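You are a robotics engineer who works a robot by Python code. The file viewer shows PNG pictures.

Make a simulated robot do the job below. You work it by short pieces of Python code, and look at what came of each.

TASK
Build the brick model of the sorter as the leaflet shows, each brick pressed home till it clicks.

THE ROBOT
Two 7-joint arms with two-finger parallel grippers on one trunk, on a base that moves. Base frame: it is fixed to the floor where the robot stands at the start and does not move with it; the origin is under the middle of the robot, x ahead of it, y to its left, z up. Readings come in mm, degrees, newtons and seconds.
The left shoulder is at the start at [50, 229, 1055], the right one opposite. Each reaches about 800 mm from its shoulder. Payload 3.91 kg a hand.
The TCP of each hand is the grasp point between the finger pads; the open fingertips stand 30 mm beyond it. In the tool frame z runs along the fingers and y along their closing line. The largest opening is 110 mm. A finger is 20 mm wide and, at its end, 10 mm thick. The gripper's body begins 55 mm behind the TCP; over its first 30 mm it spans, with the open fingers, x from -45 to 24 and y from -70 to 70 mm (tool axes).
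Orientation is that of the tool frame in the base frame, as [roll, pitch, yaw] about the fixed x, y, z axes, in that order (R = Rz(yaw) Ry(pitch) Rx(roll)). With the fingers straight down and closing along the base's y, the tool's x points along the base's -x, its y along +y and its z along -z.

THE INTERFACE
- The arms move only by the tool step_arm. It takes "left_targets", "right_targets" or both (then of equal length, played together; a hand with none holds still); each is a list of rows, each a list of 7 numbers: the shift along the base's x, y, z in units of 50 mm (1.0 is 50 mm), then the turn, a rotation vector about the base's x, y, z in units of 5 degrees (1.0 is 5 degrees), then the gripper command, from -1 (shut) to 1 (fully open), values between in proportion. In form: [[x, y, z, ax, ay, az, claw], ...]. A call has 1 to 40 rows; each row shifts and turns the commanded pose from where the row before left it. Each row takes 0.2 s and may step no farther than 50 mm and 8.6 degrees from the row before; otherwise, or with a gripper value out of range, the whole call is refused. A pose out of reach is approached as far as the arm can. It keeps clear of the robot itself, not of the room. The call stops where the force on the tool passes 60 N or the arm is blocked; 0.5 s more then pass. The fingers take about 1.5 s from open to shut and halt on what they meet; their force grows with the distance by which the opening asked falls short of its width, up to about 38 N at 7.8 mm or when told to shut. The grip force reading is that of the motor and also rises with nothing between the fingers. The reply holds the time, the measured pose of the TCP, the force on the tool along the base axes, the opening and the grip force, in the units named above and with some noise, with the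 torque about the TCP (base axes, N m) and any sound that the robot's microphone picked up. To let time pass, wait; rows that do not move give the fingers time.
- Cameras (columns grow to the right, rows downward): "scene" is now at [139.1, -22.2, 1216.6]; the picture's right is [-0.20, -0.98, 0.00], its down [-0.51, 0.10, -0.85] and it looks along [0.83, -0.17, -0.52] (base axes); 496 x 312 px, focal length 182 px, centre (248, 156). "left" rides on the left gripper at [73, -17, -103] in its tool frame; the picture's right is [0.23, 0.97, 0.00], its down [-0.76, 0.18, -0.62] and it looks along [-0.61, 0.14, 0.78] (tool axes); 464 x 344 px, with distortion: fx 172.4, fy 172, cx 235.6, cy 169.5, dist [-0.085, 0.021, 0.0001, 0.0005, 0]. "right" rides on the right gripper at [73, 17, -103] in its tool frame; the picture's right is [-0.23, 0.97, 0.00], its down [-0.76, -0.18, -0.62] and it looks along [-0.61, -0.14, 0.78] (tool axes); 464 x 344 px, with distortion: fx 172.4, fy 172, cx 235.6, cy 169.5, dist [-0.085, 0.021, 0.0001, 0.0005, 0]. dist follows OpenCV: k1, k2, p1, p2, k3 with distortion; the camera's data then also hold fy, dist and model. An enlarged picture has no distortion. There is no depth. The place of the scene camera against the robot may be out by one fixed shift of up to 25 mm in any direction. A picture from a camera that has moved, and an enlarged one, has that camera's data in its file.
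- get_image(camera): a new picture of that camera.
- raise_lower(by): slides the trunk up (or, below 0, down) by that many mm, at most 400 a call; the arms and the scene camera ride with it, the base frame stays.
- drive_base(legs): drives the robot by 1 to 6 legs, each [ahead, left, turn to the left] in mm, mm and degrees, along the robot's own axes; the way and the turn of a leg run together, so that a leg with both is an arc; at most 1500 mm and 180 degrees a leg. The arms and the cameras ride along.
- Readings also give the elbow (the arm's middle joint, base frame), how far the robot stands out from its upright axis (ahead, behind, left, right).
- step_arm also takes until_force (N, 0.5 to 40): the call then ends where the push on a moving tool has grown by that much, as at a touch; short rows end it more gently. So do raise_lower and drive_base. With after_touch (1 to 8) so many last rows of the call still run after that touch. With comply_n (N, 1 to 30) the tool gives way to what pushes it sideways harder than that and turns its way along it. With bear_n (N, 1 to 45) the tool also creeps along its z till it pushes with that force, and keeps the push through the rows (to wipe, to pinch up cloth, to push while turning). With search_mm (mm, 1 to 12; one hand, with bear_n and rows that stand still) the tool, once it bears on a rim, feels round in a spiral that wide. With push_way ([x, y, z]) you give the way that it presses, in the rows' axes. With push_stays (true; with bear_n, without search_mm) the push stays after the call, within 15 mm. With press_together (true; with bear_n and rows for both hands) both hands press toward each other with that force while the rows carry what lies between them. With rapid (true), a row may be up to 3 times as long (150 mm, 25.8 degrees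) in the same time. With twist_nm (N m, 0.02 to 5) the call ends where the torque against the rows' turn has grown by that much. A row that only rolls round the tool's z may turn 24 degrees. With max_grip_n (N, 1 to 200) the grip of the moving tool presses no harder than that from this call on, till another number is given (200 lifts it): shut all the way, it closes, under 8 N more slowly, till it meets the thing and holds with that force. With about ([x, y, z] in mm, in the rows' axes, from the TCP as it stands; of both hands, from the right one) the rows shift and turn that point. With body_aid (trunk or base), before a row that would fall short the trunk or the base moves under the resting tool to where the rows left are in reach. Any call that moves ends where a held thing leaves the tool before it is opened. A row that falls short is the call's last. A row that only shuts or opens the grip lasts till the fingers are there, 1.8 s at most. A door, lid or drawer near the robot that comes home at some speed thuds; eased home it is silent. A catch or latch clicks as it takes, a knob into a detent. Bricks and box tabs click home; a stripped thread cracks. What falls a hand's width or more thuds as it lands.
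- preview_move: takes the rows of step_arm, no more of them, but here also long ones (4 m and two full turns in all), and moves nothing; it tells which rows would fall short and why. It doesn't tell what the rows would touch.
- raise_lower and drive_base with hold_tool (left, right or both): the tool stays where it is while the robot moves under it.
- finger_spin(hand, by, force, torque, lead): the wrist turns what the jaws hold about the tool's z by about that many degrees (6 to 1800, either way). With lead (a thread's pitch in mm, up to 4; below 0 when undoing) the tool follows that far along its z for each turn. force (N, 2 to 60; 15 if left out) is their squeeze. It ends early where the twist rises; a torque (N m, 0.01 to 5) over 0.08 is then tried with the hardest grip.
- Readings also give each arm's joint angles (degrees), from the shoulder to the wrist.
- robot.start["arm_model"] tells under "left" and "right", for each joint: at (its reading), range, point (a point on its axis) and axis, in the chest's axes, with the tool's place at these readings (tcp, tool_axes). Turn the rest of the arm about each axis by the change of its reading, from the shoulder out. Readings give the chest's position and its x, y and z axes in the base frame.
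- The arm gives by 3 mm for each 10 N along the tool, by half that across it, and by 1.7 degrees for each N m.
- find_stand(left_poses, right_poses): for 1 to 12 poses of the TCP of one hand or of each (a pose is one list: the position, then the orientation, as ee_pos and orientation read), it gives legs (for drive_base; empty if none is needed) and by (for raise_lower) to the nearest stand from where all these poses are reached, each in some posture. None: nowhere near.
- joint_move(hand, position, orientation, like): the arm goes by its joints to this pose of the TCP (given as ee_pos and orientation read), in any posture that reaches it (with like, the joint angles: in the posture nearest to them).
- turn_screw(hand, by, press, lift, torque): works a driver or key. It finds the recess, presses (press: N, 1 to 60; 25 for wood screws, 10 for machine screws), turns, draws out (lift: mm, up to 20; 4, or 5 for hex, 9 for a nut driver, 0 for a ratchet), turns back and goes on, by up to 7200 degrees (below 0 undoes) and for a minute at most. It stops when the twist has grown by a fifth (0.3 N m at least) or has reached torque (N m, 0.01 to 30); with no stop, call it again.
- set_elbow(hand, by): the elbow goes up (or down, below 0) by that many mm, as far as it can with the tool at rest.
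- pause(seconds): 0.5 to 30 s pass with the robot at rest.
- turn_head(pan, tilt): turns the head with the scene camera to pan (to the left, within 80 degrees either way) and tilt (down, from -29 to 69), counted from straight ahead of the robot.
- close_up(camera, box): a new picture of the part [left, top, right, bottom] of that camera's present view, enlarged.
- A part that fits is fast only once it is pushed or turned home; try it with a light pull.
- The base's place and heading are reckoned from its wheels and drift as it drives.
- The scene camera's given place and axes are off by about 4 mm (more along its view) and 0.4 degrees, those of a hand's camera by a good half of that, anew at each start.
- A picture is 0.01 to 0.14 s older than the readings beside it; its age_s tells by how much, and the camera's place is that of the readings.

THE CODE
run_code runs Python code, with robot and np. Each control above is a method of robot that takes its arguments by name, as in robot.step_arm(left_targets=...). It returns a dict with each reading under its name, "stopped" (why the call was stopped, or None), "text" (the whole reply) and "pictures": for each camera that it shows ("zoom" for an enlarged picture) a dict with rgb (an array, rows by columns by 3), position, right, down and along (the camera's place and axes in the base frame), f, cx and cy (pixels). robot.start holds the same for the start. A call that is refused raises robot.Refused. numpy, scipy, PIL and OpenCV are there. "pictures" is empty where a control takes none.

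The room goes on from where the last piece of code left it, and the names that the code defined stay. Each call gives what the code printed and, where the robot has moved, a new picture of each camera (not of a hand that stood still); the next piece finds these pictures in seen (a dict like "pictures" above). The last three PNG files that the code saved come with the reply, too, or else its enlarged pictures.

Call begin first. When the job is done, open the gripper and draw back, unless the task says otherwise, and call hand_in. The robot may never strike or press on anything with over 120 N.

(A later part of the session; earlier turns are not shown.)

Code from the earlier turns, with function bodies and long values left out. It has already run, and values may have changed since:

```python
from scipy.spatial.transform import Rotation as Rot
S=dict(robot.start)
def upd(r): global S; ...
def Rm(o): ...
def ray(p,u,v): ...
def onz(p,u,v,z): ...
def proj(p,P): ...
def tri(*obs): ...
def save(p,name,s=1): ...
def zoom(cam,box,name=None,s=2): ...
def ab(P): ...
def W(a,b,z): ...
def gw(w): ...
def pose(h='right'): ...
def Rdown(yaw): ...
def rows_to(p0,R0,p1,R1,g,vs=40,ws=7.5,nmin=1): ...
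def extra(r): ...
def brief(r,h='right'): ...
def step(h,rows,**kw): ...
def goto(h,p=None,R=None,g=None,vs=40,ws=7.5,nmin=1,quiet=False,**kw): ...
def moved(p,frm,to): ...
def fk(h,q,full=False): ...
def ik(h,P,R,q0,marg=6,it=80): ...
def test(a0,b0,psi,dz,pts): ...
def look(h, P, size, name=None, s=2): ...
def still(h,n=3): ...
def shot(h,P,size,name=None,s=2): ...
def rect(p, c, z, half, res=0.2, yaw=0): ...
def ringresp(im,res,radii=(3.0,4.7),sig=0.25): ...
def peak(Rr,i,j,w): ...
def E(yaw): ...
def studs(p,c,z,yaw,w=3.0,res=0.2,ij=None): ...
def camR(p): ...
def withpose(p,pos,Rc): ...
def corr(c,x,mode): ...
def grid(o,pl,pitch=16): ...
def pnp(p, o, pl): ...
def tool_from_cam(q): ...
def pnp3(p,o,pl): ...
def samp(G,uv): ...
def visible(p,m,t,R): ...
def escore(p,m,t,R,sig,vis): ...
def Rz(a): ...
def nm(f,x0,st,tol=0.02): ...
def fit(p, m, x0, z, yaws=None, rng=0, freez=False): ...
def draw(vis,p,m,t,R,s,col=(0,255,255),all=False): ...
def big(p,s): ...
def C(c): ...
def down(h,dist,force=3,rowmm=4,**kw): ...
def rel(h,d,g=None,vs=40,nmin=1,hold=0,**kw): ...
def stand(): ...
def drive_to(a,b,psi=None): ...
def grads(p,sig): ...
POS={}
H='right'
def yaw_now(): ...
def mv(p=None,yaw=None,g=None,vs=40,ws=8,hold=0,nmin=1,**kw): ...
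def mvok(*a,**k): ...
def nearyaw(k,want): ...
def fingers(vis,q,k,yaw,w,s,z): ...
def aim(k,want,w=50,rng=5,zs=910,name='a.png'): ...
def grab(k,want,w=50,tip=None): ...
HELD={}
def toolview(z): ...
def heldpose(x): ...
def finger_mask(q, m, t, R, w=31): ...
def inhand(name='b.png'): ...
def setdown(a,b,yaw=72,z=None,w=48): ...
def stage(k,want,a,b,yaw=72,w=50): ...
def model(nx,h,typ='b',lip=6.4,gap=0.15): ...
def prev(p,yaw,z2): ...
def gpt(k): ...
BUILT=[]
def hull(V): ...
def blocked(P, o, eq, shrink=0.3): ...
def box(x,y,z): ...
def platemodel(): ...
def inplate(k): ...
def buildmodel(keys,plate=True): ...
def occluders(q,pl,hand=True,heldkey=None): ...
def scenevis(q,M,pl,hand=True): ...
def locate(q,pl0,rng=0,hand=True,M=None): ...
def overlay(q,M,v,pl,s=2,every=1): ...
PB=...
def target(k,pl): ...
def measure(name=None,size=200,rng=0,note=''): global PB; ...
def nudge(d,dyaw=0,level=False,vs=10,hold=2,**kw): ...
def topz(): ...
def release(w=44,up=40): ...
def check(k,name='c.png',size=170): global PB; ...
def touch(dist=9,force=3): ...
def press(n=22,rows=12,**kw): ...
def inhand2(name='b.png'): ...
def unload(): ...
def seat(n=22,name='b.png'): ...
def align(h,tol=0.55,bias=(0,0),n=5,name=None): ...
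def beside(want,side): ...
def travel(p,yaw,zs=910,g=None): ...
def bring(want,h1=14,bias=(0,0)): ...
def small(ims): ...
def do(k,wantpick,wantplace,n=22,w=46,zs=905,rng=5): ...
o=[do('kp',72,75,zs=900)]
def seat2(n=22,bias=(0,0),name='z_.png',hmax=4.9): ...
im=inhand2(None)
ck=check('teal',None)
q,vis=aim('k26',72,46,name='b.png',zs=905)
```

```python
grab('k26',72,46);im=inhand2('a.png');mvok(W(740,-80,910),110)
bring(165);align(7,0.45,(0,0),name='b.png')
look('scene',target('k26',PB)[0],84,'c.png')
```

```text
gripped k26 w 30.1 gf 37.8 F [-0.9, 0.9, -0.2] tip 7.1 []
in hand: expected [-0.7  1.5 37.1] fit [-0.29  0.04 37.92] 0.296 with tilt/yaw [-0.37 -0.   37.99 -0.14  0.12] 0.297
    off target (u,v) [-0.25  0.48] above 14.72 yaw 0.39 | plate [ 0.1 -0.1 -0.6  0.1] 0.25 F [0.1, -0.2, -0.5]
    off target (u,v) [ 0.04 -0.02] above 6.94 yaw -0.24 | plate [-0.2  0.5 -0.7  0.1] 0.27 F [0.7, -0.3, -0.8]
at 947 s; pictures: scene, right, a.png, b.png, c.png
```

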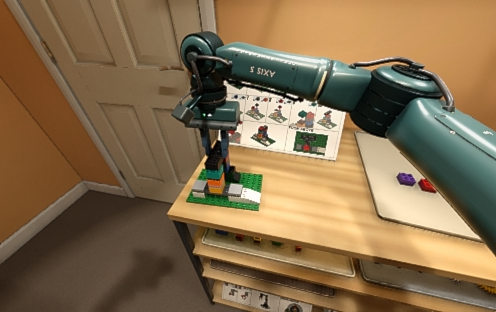

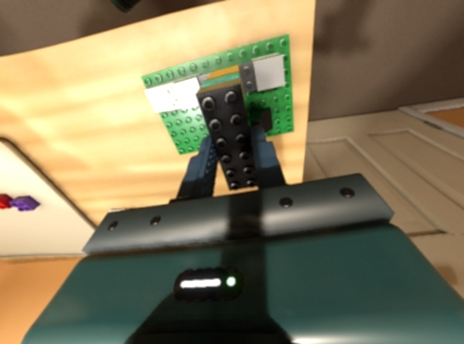

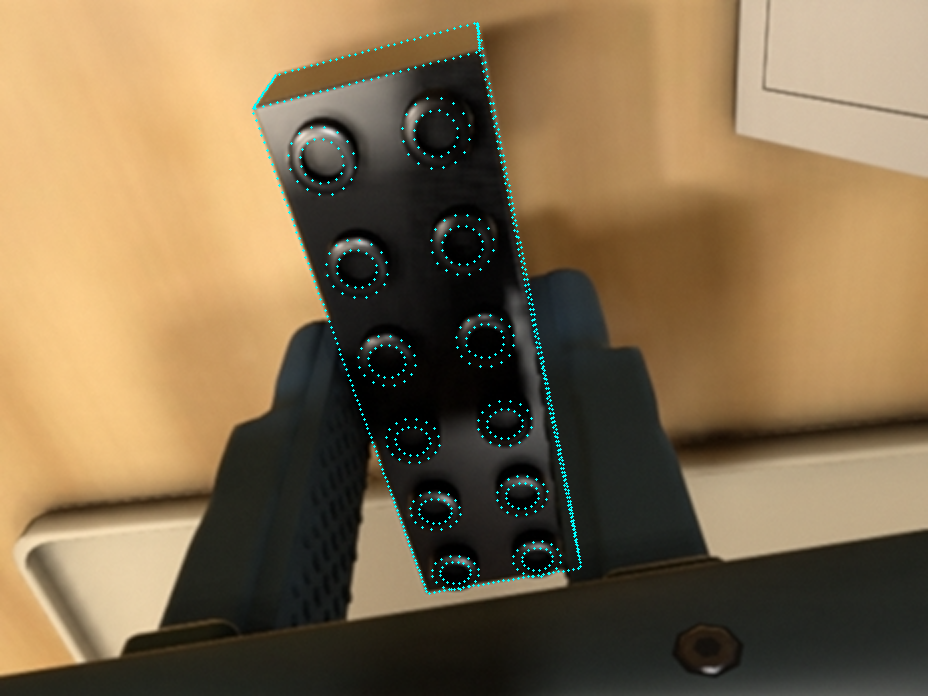

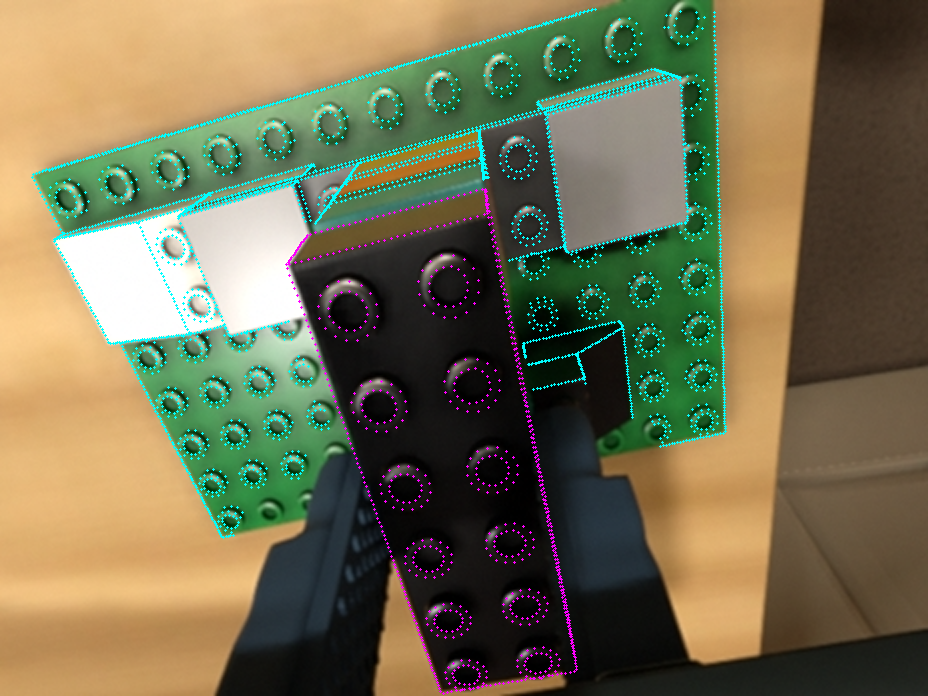

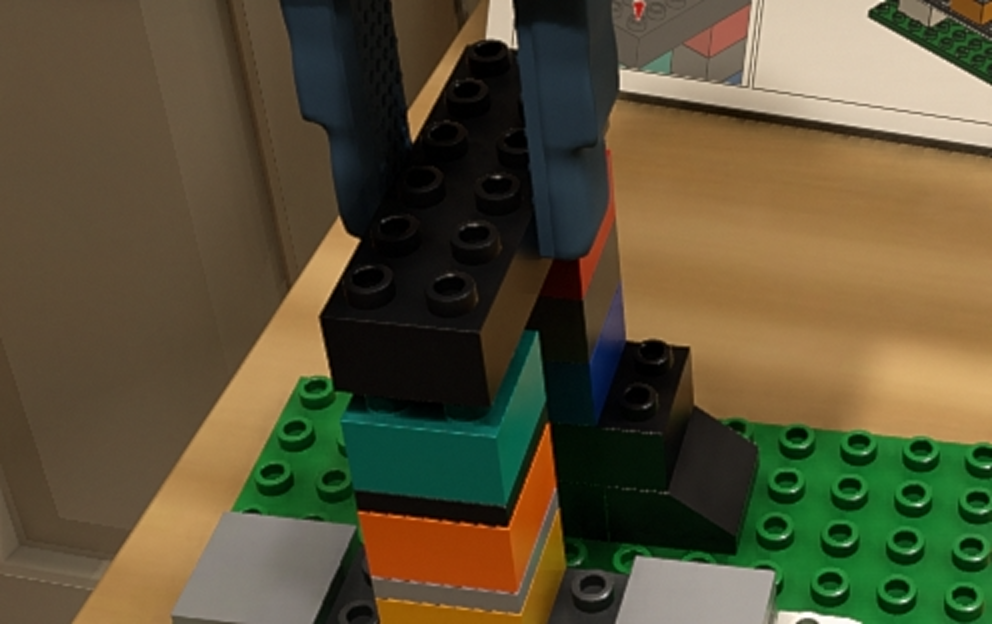

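```python
seat2(34,(0,0),'z_.png');release();ck=check('k26','a.png',220)
look('scene',target('k26',PB)[0]-[0,0,10],84,'c.png')
```

```text
touch True z 943.4 []
    off target (u,v) [-0.15 -0.17] above 3.73 yaw -0.08 | plate [-1.  -0.1  0.1  0. ] 0.26 F [-0.4, -0.6, 0.1]
  press 34 dz -4.8 dt 2.5 F [1.5, -2.0, 33.5] mean [0.86, -1.78, 27.2] M [-0.19, 0.16, 0.1] w 30.1 ['heard: click']
    off target (u,v) [-0.26 -0.2 ] above 0.13 yaw -0.03 | plate [-0.5 -0.5 -0.3 -0. ] 0.27 F [1.5, -2.0, 33.5]
  unloaded after 4 F [-0.63, -0.77, 1.68] []
check k26 plate [ 705.5    2.   805.5 -105.2] 0.23
at 958 s; pictures: scene, right, z_.png, a.png, c.png
```

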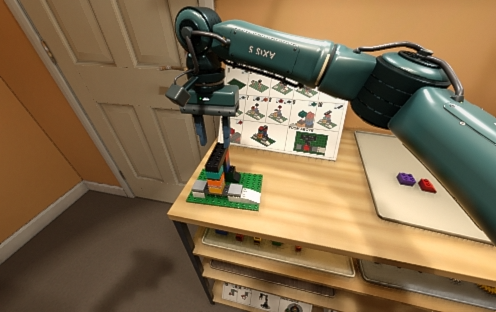

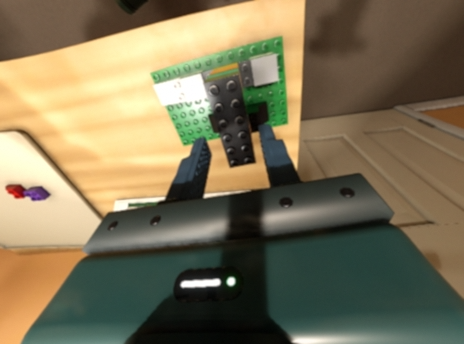

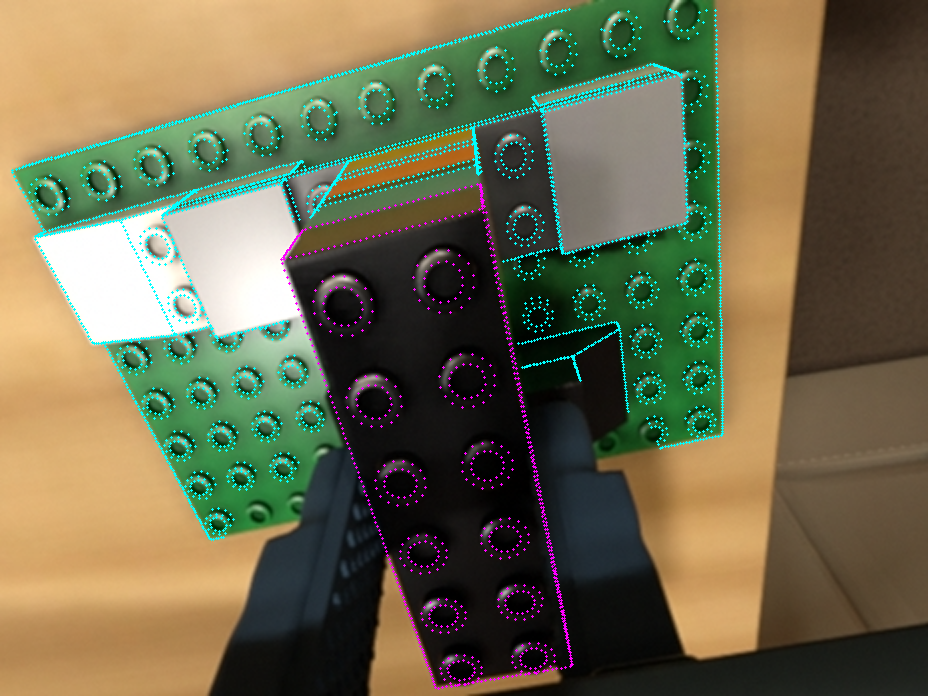

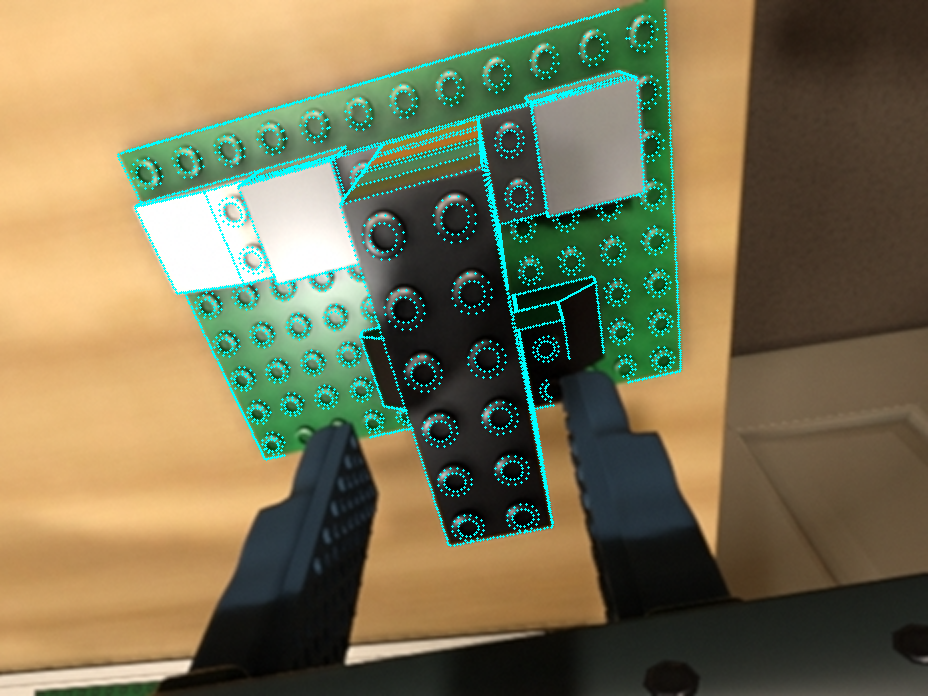

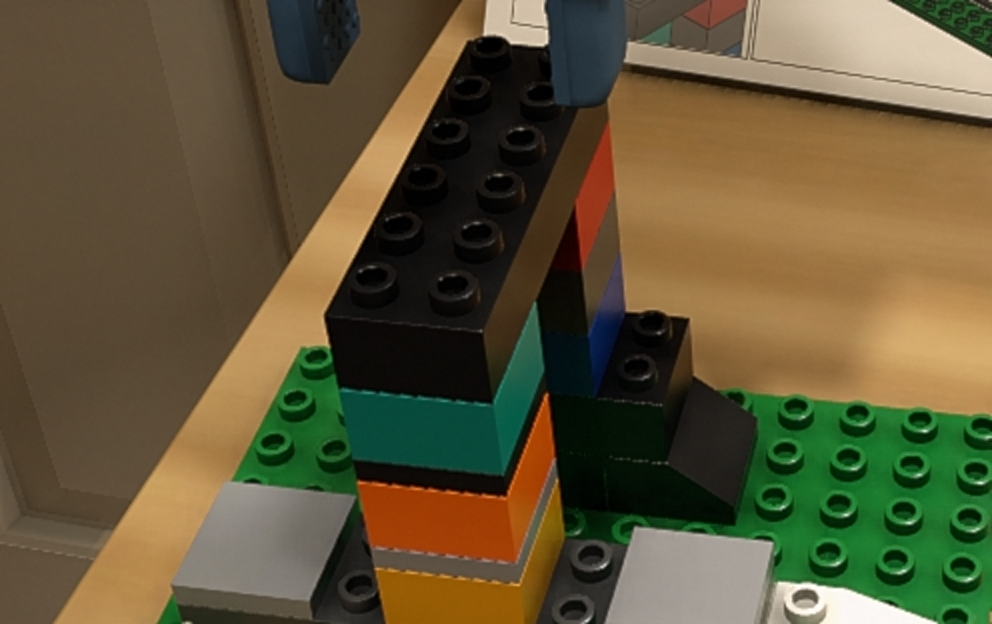

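```python
q,vis=aim('rs',64,46,name='z_.png',zs=905,rng=7.5)
print('purple gap check',ab(POS['rs'][:3]).round(),ab(POS['purple'][:3]).round())
grab('rs',64,46);im=inhand2(None);print(HELD['rel']);save(small([vis,im]),'a.png')
mvok(W(740,-150,915),40)
bring(-15);align(7,0.45,(0,0),name='b.png')
look('scene',target('k26',PB)[0],100,'c.png')
```

```text
rs fit [ 637.3 -550.5  244.4] moved [ 1.3 -0.5  0. ] score 0.26
purple gap check [ 776. -327.  803.] [ 790. -277.  803.]
gripped rs w 30.2 gf 38.0 F [0.5, -0.5, 1.3] tip 6.8 []
in hand: expected [-1.6  1.6 36.8] fit [-1.96e+00  1.00e-02  3.63e+01] 0.322 with tilt/yaw [-2.16 -0.04 36.5  -0.38  0.07] 0.327
180
    off target (u,v) [0.68 2.68] above 12.3 yaw 0.47 | plate [-0.1 -0.9  0.2 -0.1] 0.3 F [0.3, 0.2, -0.1]
    off target (u,v) [-0.56 -0.02] above 7.04 yaw -0.02 | plate [-1.9 -0.9  0.3 -0.1] 0.3 F [0.0, 0.2, 0.9]
   plate pose updated
    off target (u,v) [-0.6  -0.14] above 7.15 yaw 0.04 | plate [ 0.  -0.1  0.3 -0. ] 0.3 F [0.4, 0.4, -0.3]
    off target (u,v) [0.45 0.14] above 6.31 yaw -0.05 | plate [ 0.1  0.7 -0.   0.1] 0.29 F [-0.7, 0.2, 0.7]
    off target (u,v) [0.37 0.15] above 7.09 yaw -0.05 | plate [ 0.5  0.6 -0.3 -0. ] 0.3 F [-0.2, 0.0, 0.3]
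at 979 s; pictures: scene, right, a.png, b.png, c.png
```

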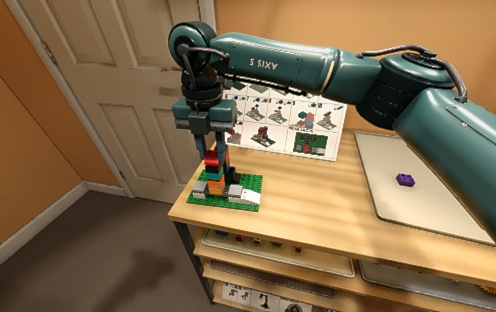

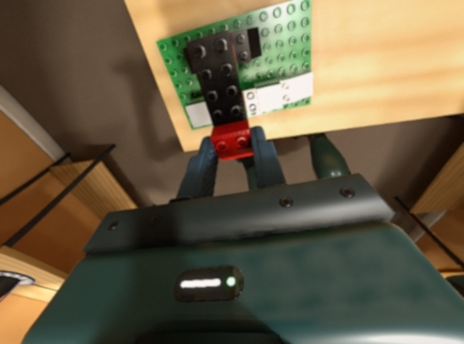

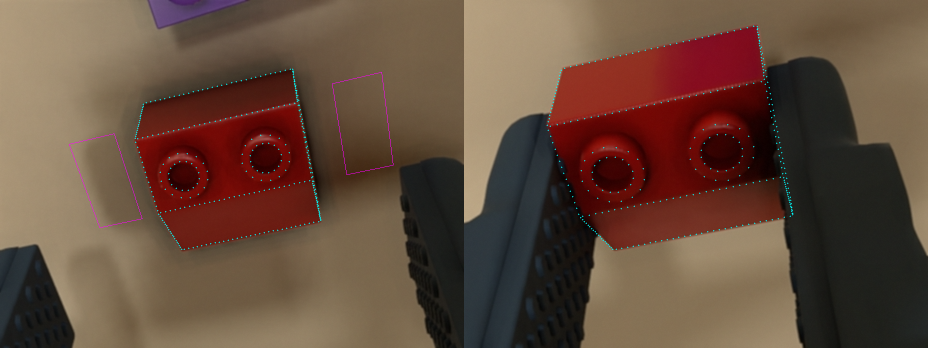

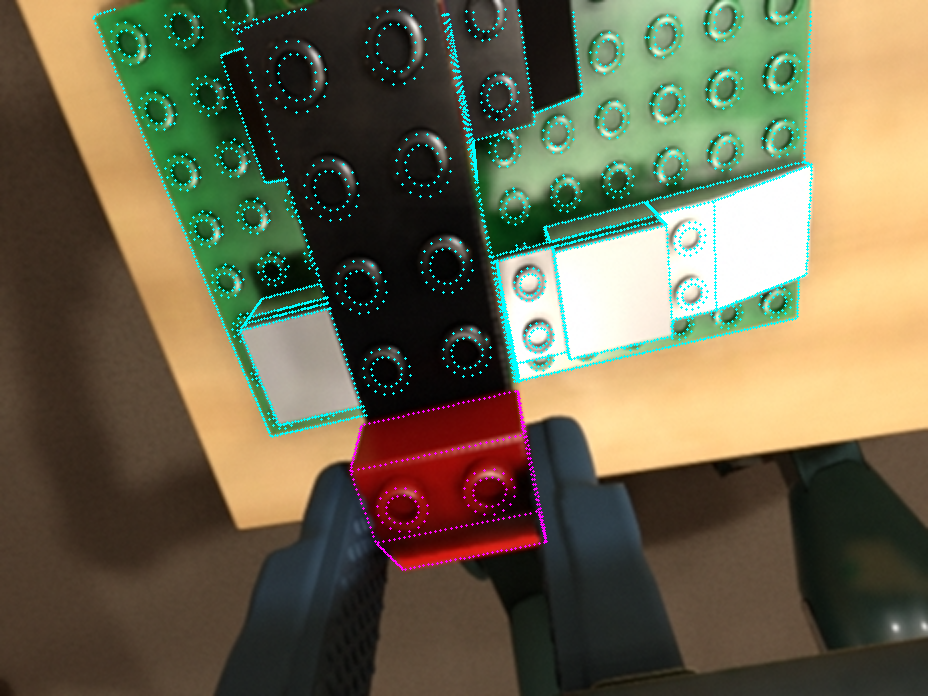

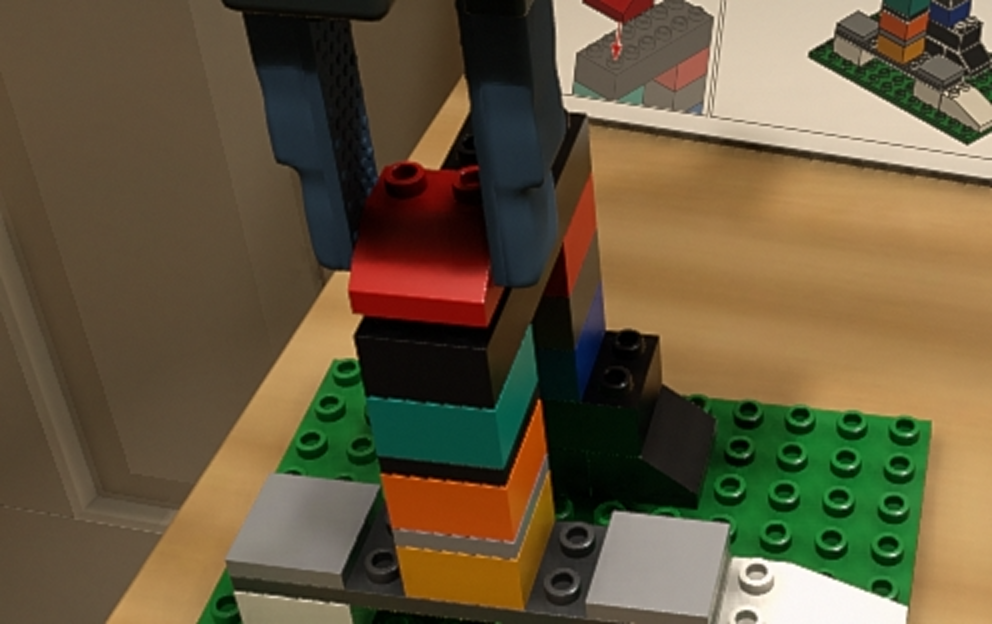

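```python
seat2(22,(0,0),'z_.png');release();ck=check('rs',None,220)
travel(W(690,40,985),100,985)
look('scene',np.r_[PB[:2],865],120,'a.png')
```

```text
touch True z 961.3 []
    off target (u,v) [ 0.29 -0.51] above 4.91 yaw -0.08 | plate [ 1.   0.9 -0.7  0.1] 0.3 F [-0.6, -0.6, 1.2]
  retry
    off target (u,v) [-0.63 -0.56] above 7.33 yaw -0.06 | plate [ 0.6 -0.1 -0.2  0.1] 0.29 F [0.0, -0.4, -0.1]
    off target (u,v) [ 0.33 -0.27] above 7.37 yaw -0.07 | plate [1.4 0.5 0.6 0.2] 0.29 F [0.2, -0.2, 0.7]
  touch True z 961.9 []
    off target (u,v) [0.23 0.55] above 4.86 yaw -0.14 | plate [1.1 0.8 0.2 0.1] 0.29 F [-0.5, -0.9, 0.4]
  retry
    off target (u,v) [0.13 1.24] above 7.29 yaw -0.09 | plate [ 0.4  0.6 -0.2  0.1] 0.3 F [0.2, -0.4, 0.0]
    off target (u,v) [ 0.25 -0.55] above 7.39 yaw -0.05 | plate [ 0.7 -0.   0.2  0.1] 0.29 F [-0.5, 0.4, 1.1]
    off target (u,v) [0.2  0.71] above 6.25 yaw -0.12 | plate [ 0.2  0.2 -0.2  0.1] 0.3 F [-0.5, 0.7, 0.6]
    off target (u,v) [-0.66 -0.54] above 6.19 yaw -0.04 | plate [0.6 0.9 0.2 0.1] 0.29 F [0.0, -0.3, 0.4]
    off target (u,v) [0.2  0.54] above 7.32 yaw -0.1 | plate [1.9 0.2 1.  0.1] 0.29 F [0.1, 0.0, 0.2]
   plate pose updated
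  touch True z 960.5 []
    off target (u,v) [-0.53  0.31] above 3.87 yaw -0.17 | plate [-0.8 -0.9 -0.2  0.1] 0.29 F [-0.2, 0.0, -1.9]
  press 22 dz -2.2 dt 2.6 F [1.1, -1.5, 22.5] mean [0.79, -1.12, 18.29] M [-0.18, 0.14, -0.01] w 30.2 ['heard: click']
    off target (u,v) [-0.55  0.19] above 0.45 yaw -0.2 | plate [-1.9 -0.4  0.7  0.1] 0.29 F [1.1, -1.5, 22.5]
   plate pose updated
  unloaded after 3 F [0.27, -0.05, 2.25] []
check rs plate [ 7.042e+02  6.000e-01  8.060e+02 -1.054e+02] 0.281
at 1000 s; pictures: scene, right, z_.png, a.png
```

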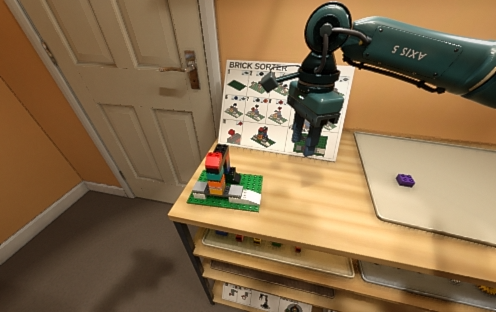

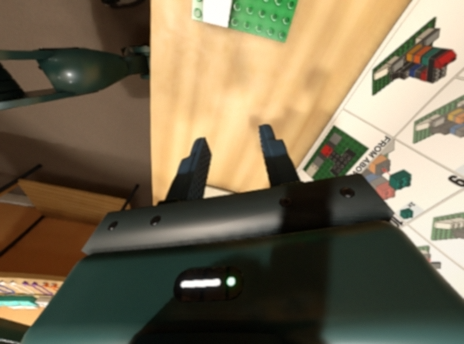

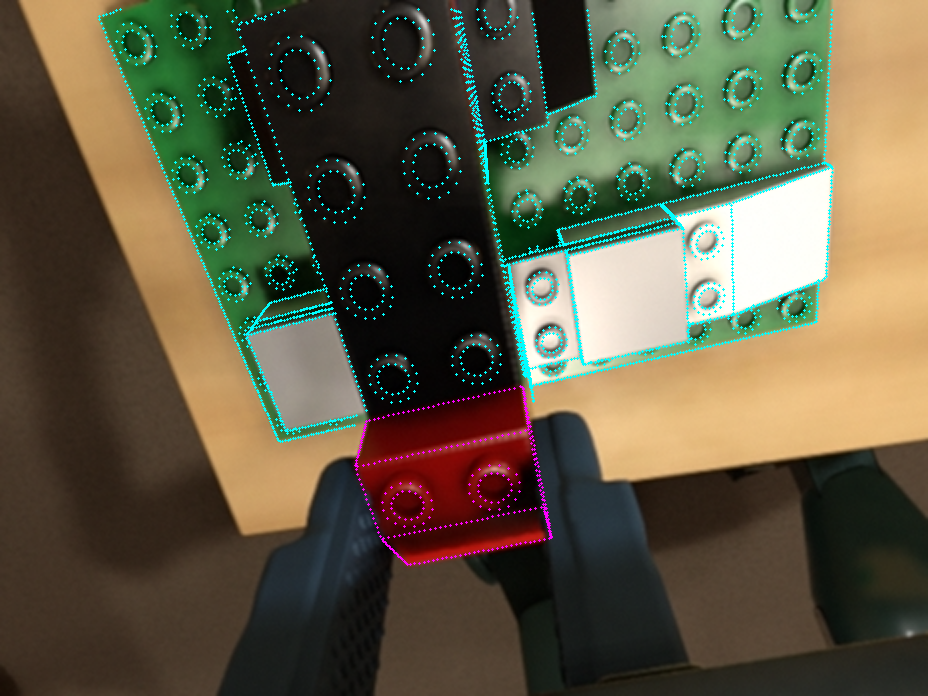

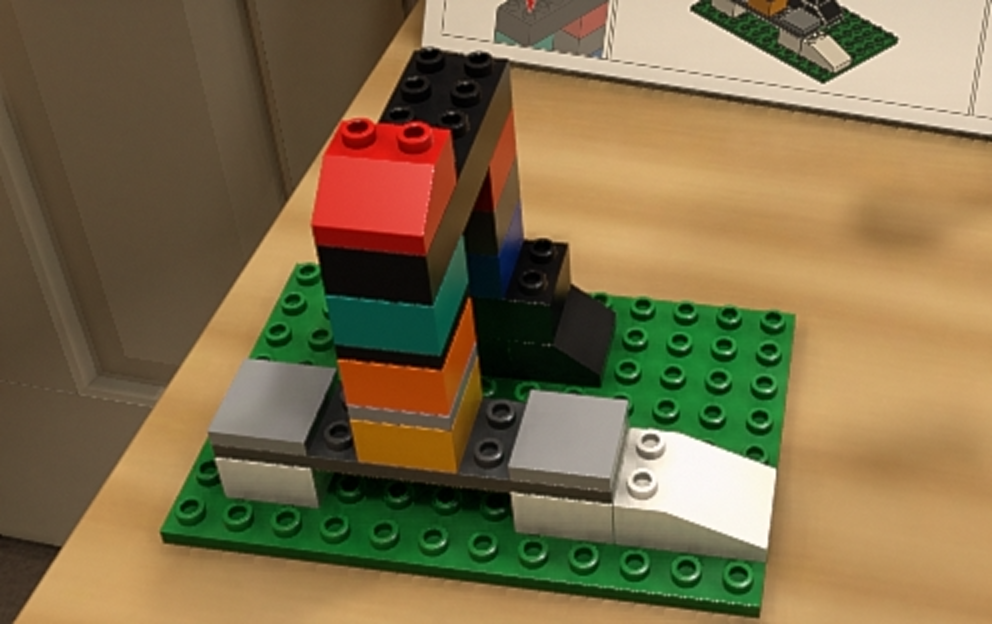

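```python
mvok(W(720,30,950),-80,g=1)
R_=Rdown(-80);Rt_=R_@Rot.from_euler('y',-28,degrees=True).as_matrix()
print('tool z',Rt_[:,2].round(2),'tool x',R_[:,0].round(2))
goto(H,W(725,60,895),Rt_,vs=20);still(H,3)
z=shot(H,np.r_[target('k26',PB)[0][:2],865],170)
save(z['rgb'][::-1,::-1].copy(),'a.png',3)
q=C(z);pl,s,M,v=locate(q,PB,1.5);print(pl.round(1),s)
save(overlay(q,M,v,pl,3)[::-1,::-1].copy(),'b.png')
```

```text
tool z [-0.08  0.46 -0.88] tool x [ 0.17 -0.98  0.  ]
t 1006.6 right pos [708.1, -166.3, 894.7] ab [724.8  60.7 894.7] ori [-179.9, 28.1, -80.0] F [0.2, -0.8, -0.9] w 110.0 gf 0.1 J [91.2, 49.5, -90.7, 92.0, -65.6, 74.8, 120.9] stopped: None []
[ 704.5    1.8  806.4 -105. ] 0.24060477159739377
at 1007 s; pictures: scene, right, a.png, b.png
```

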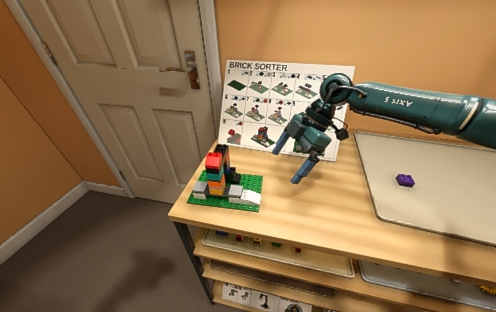

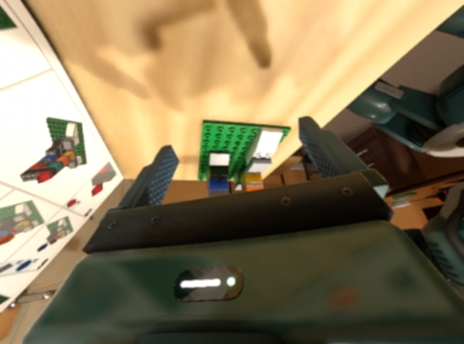

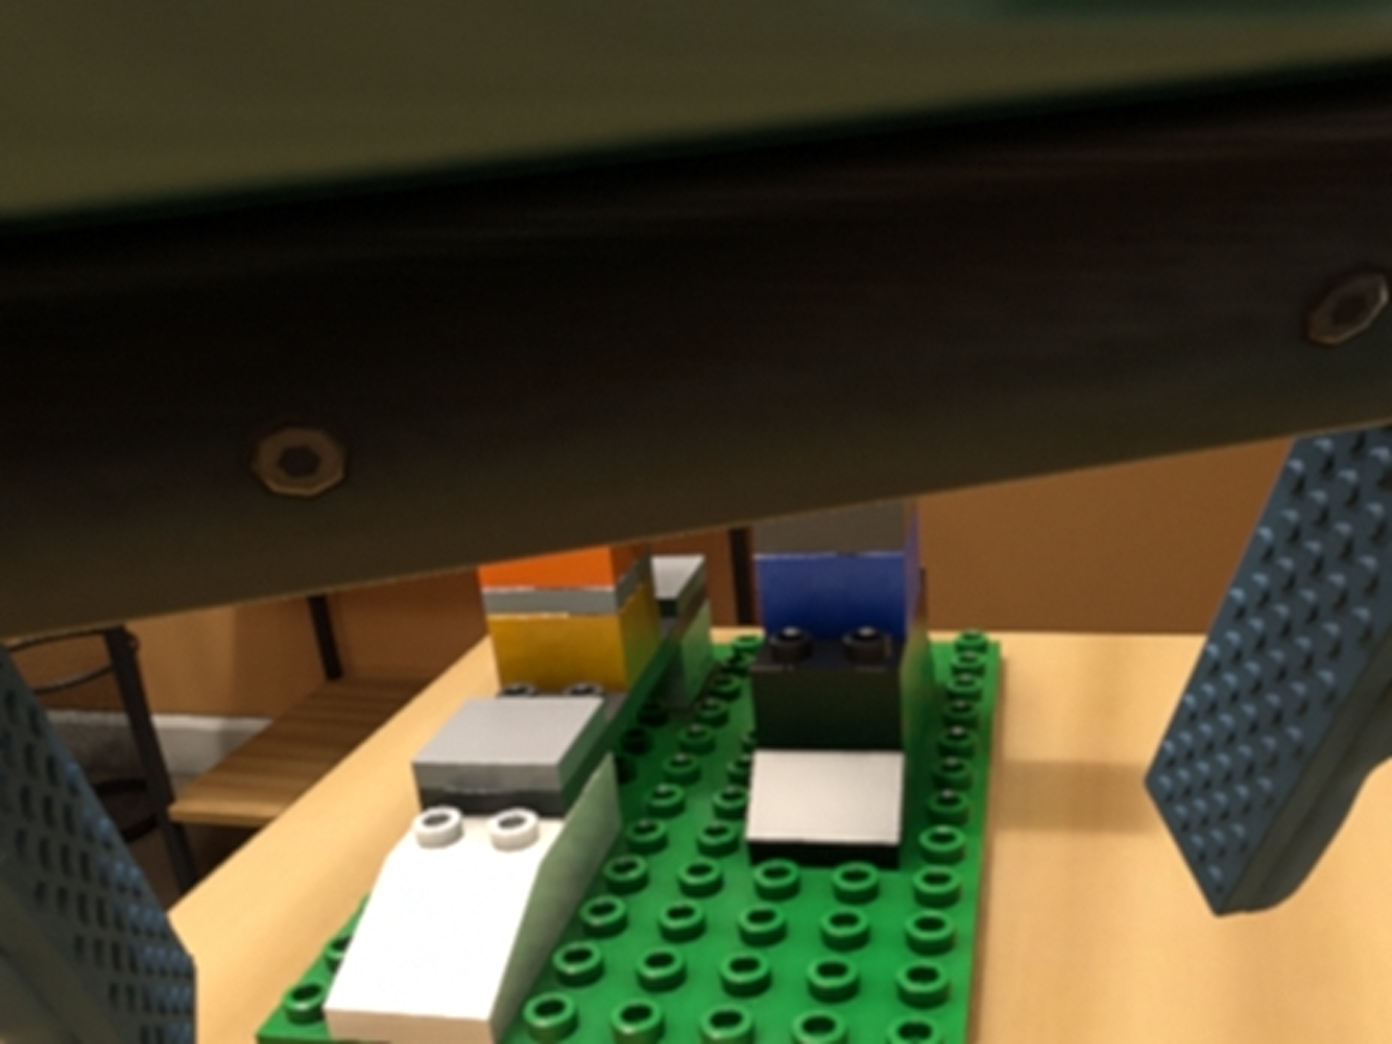

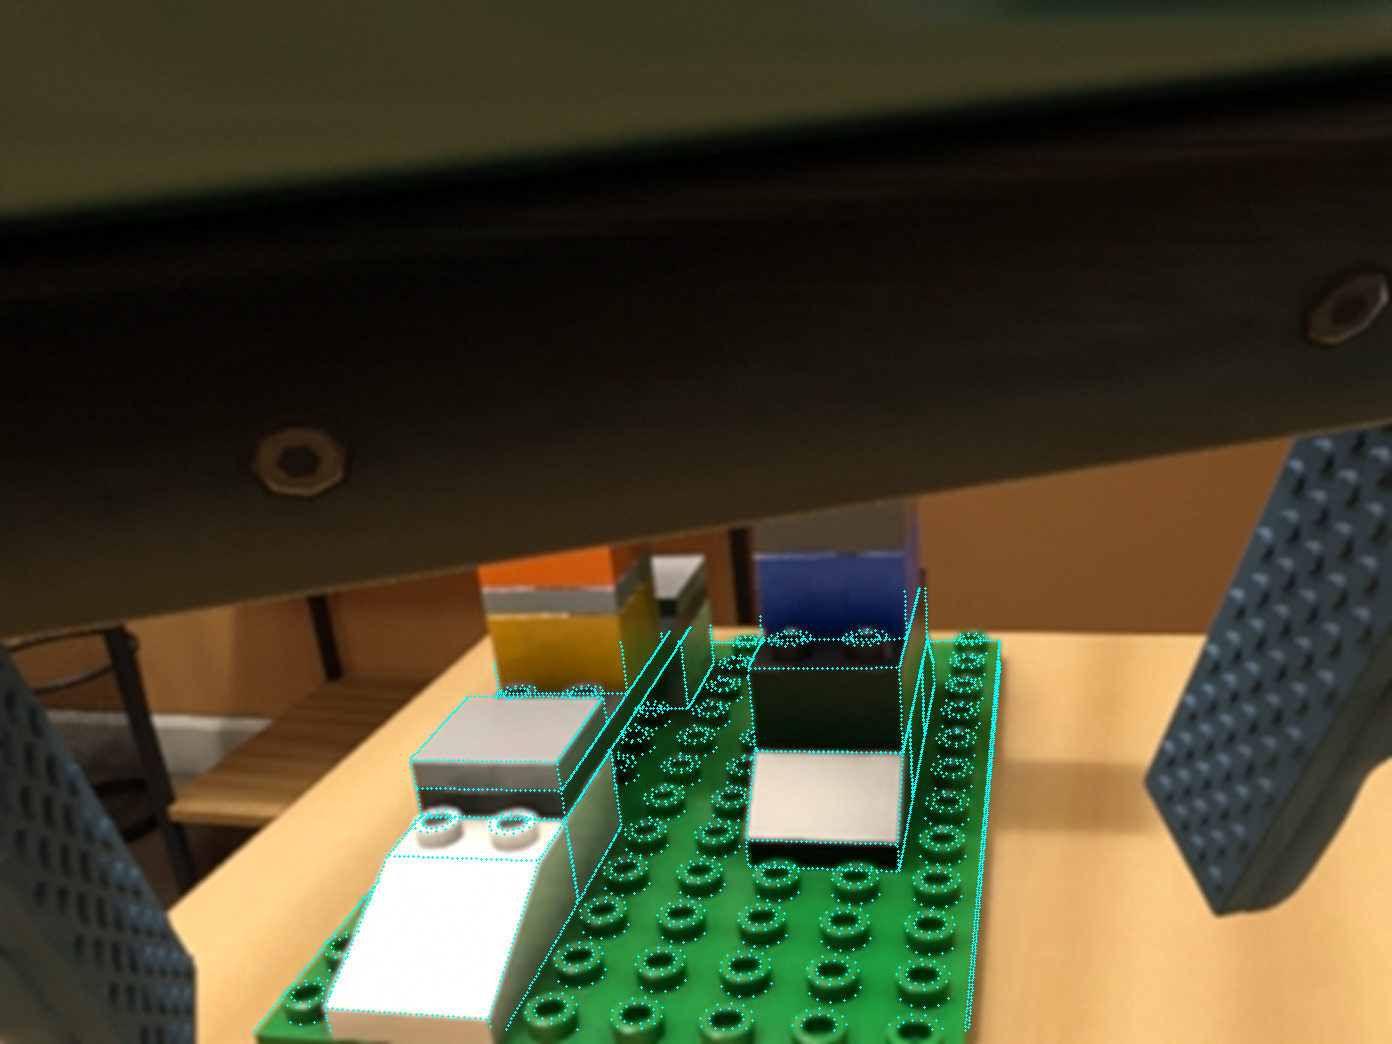

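```python
goto(H,W(725,70,980),Rt_,vs=20,quiet=True);still(H,3)
z=shot(H,np.r_[target('k26',PB)[0][:2],885],120)
save(z['rgb'][::-1,::-1].copy(),'a.png',3)
goto(H,W(700,-30,980),Rdown(-80),quiet=True)
mvok(W(680,-180,960),100,g=1)
r=mv(W(620,-300,960),130,g=1);brief(r)
look('scene',np.r_[PB[:2],865],120,'b.png')
print(BUILT,len(BUILT),S['left_gripper_width'],S['right_gripper_width'])
```

```text
t 1017.0 right pos [499.0, -477.8, 959.8] ab [ 622.2 -300.2  959.8] ori [-179.9, 0.2, 129.6] F [0.5, -0.1, -1.0] w 110.0 gf 0.2 J [106.4, 103.9, -83.8, 118.0, -83.0, 111.3, -112.9] stopped: None []
['k22', 'w2', 'w1', 'ws', 'ks1', 'ks2', 'k24', 'p28', 't1', 't2', 'yel', 'gp', 'blue', 'orange', 'dg', 'kp', 'red', 'teal', 'k26', 'rs'] 20 110.1 110.0
at 1017 s; pictures: scene, right, a.png, b.png
```

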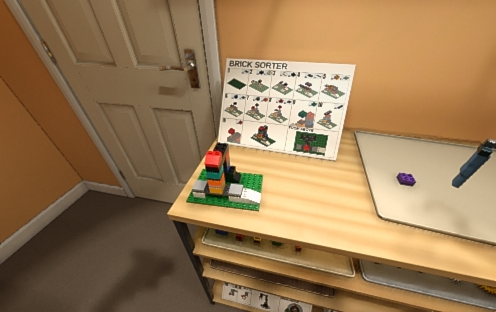

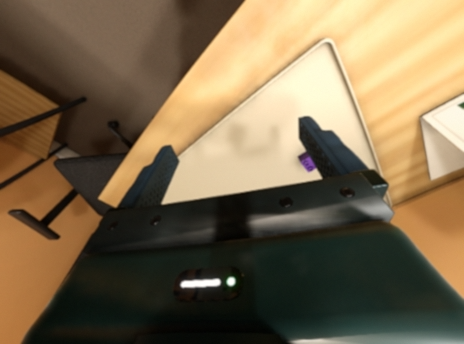

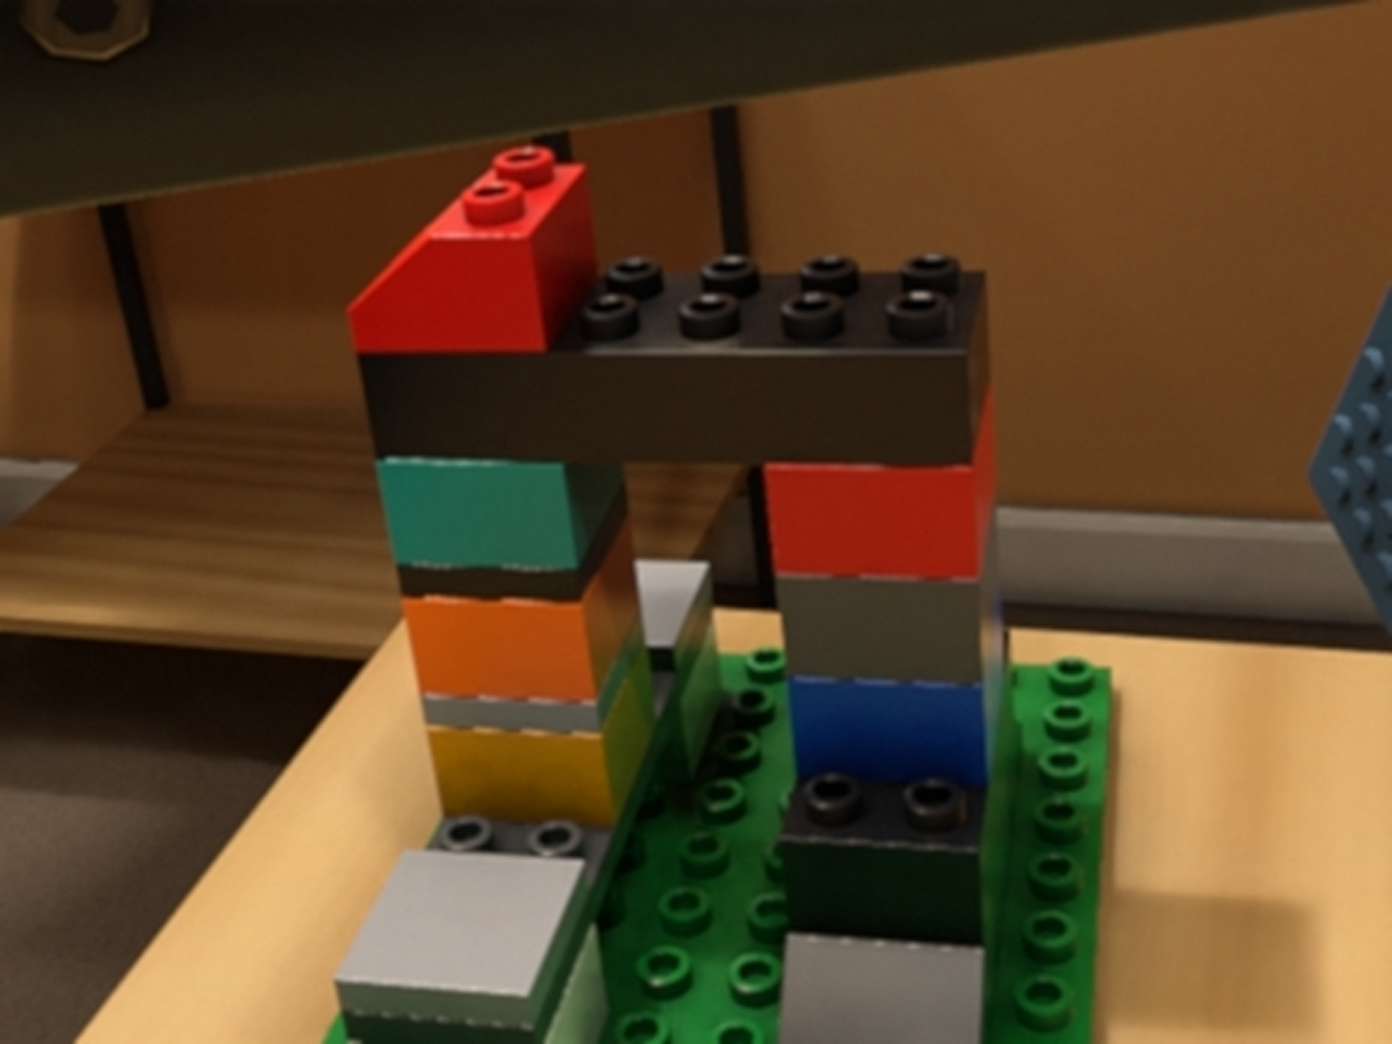

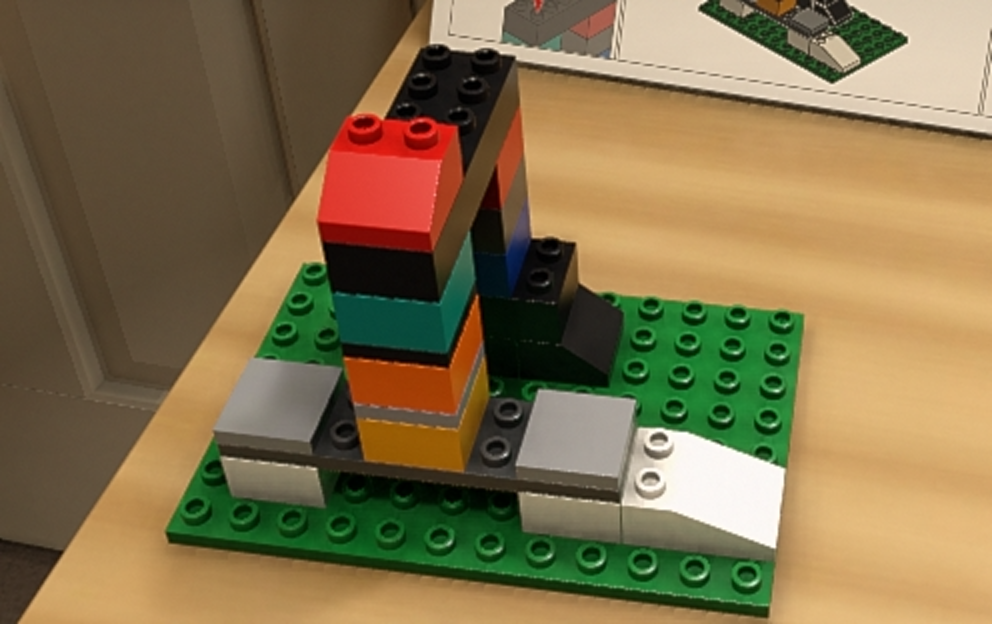

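Request:
hand_in()

```text
Handed in.
```

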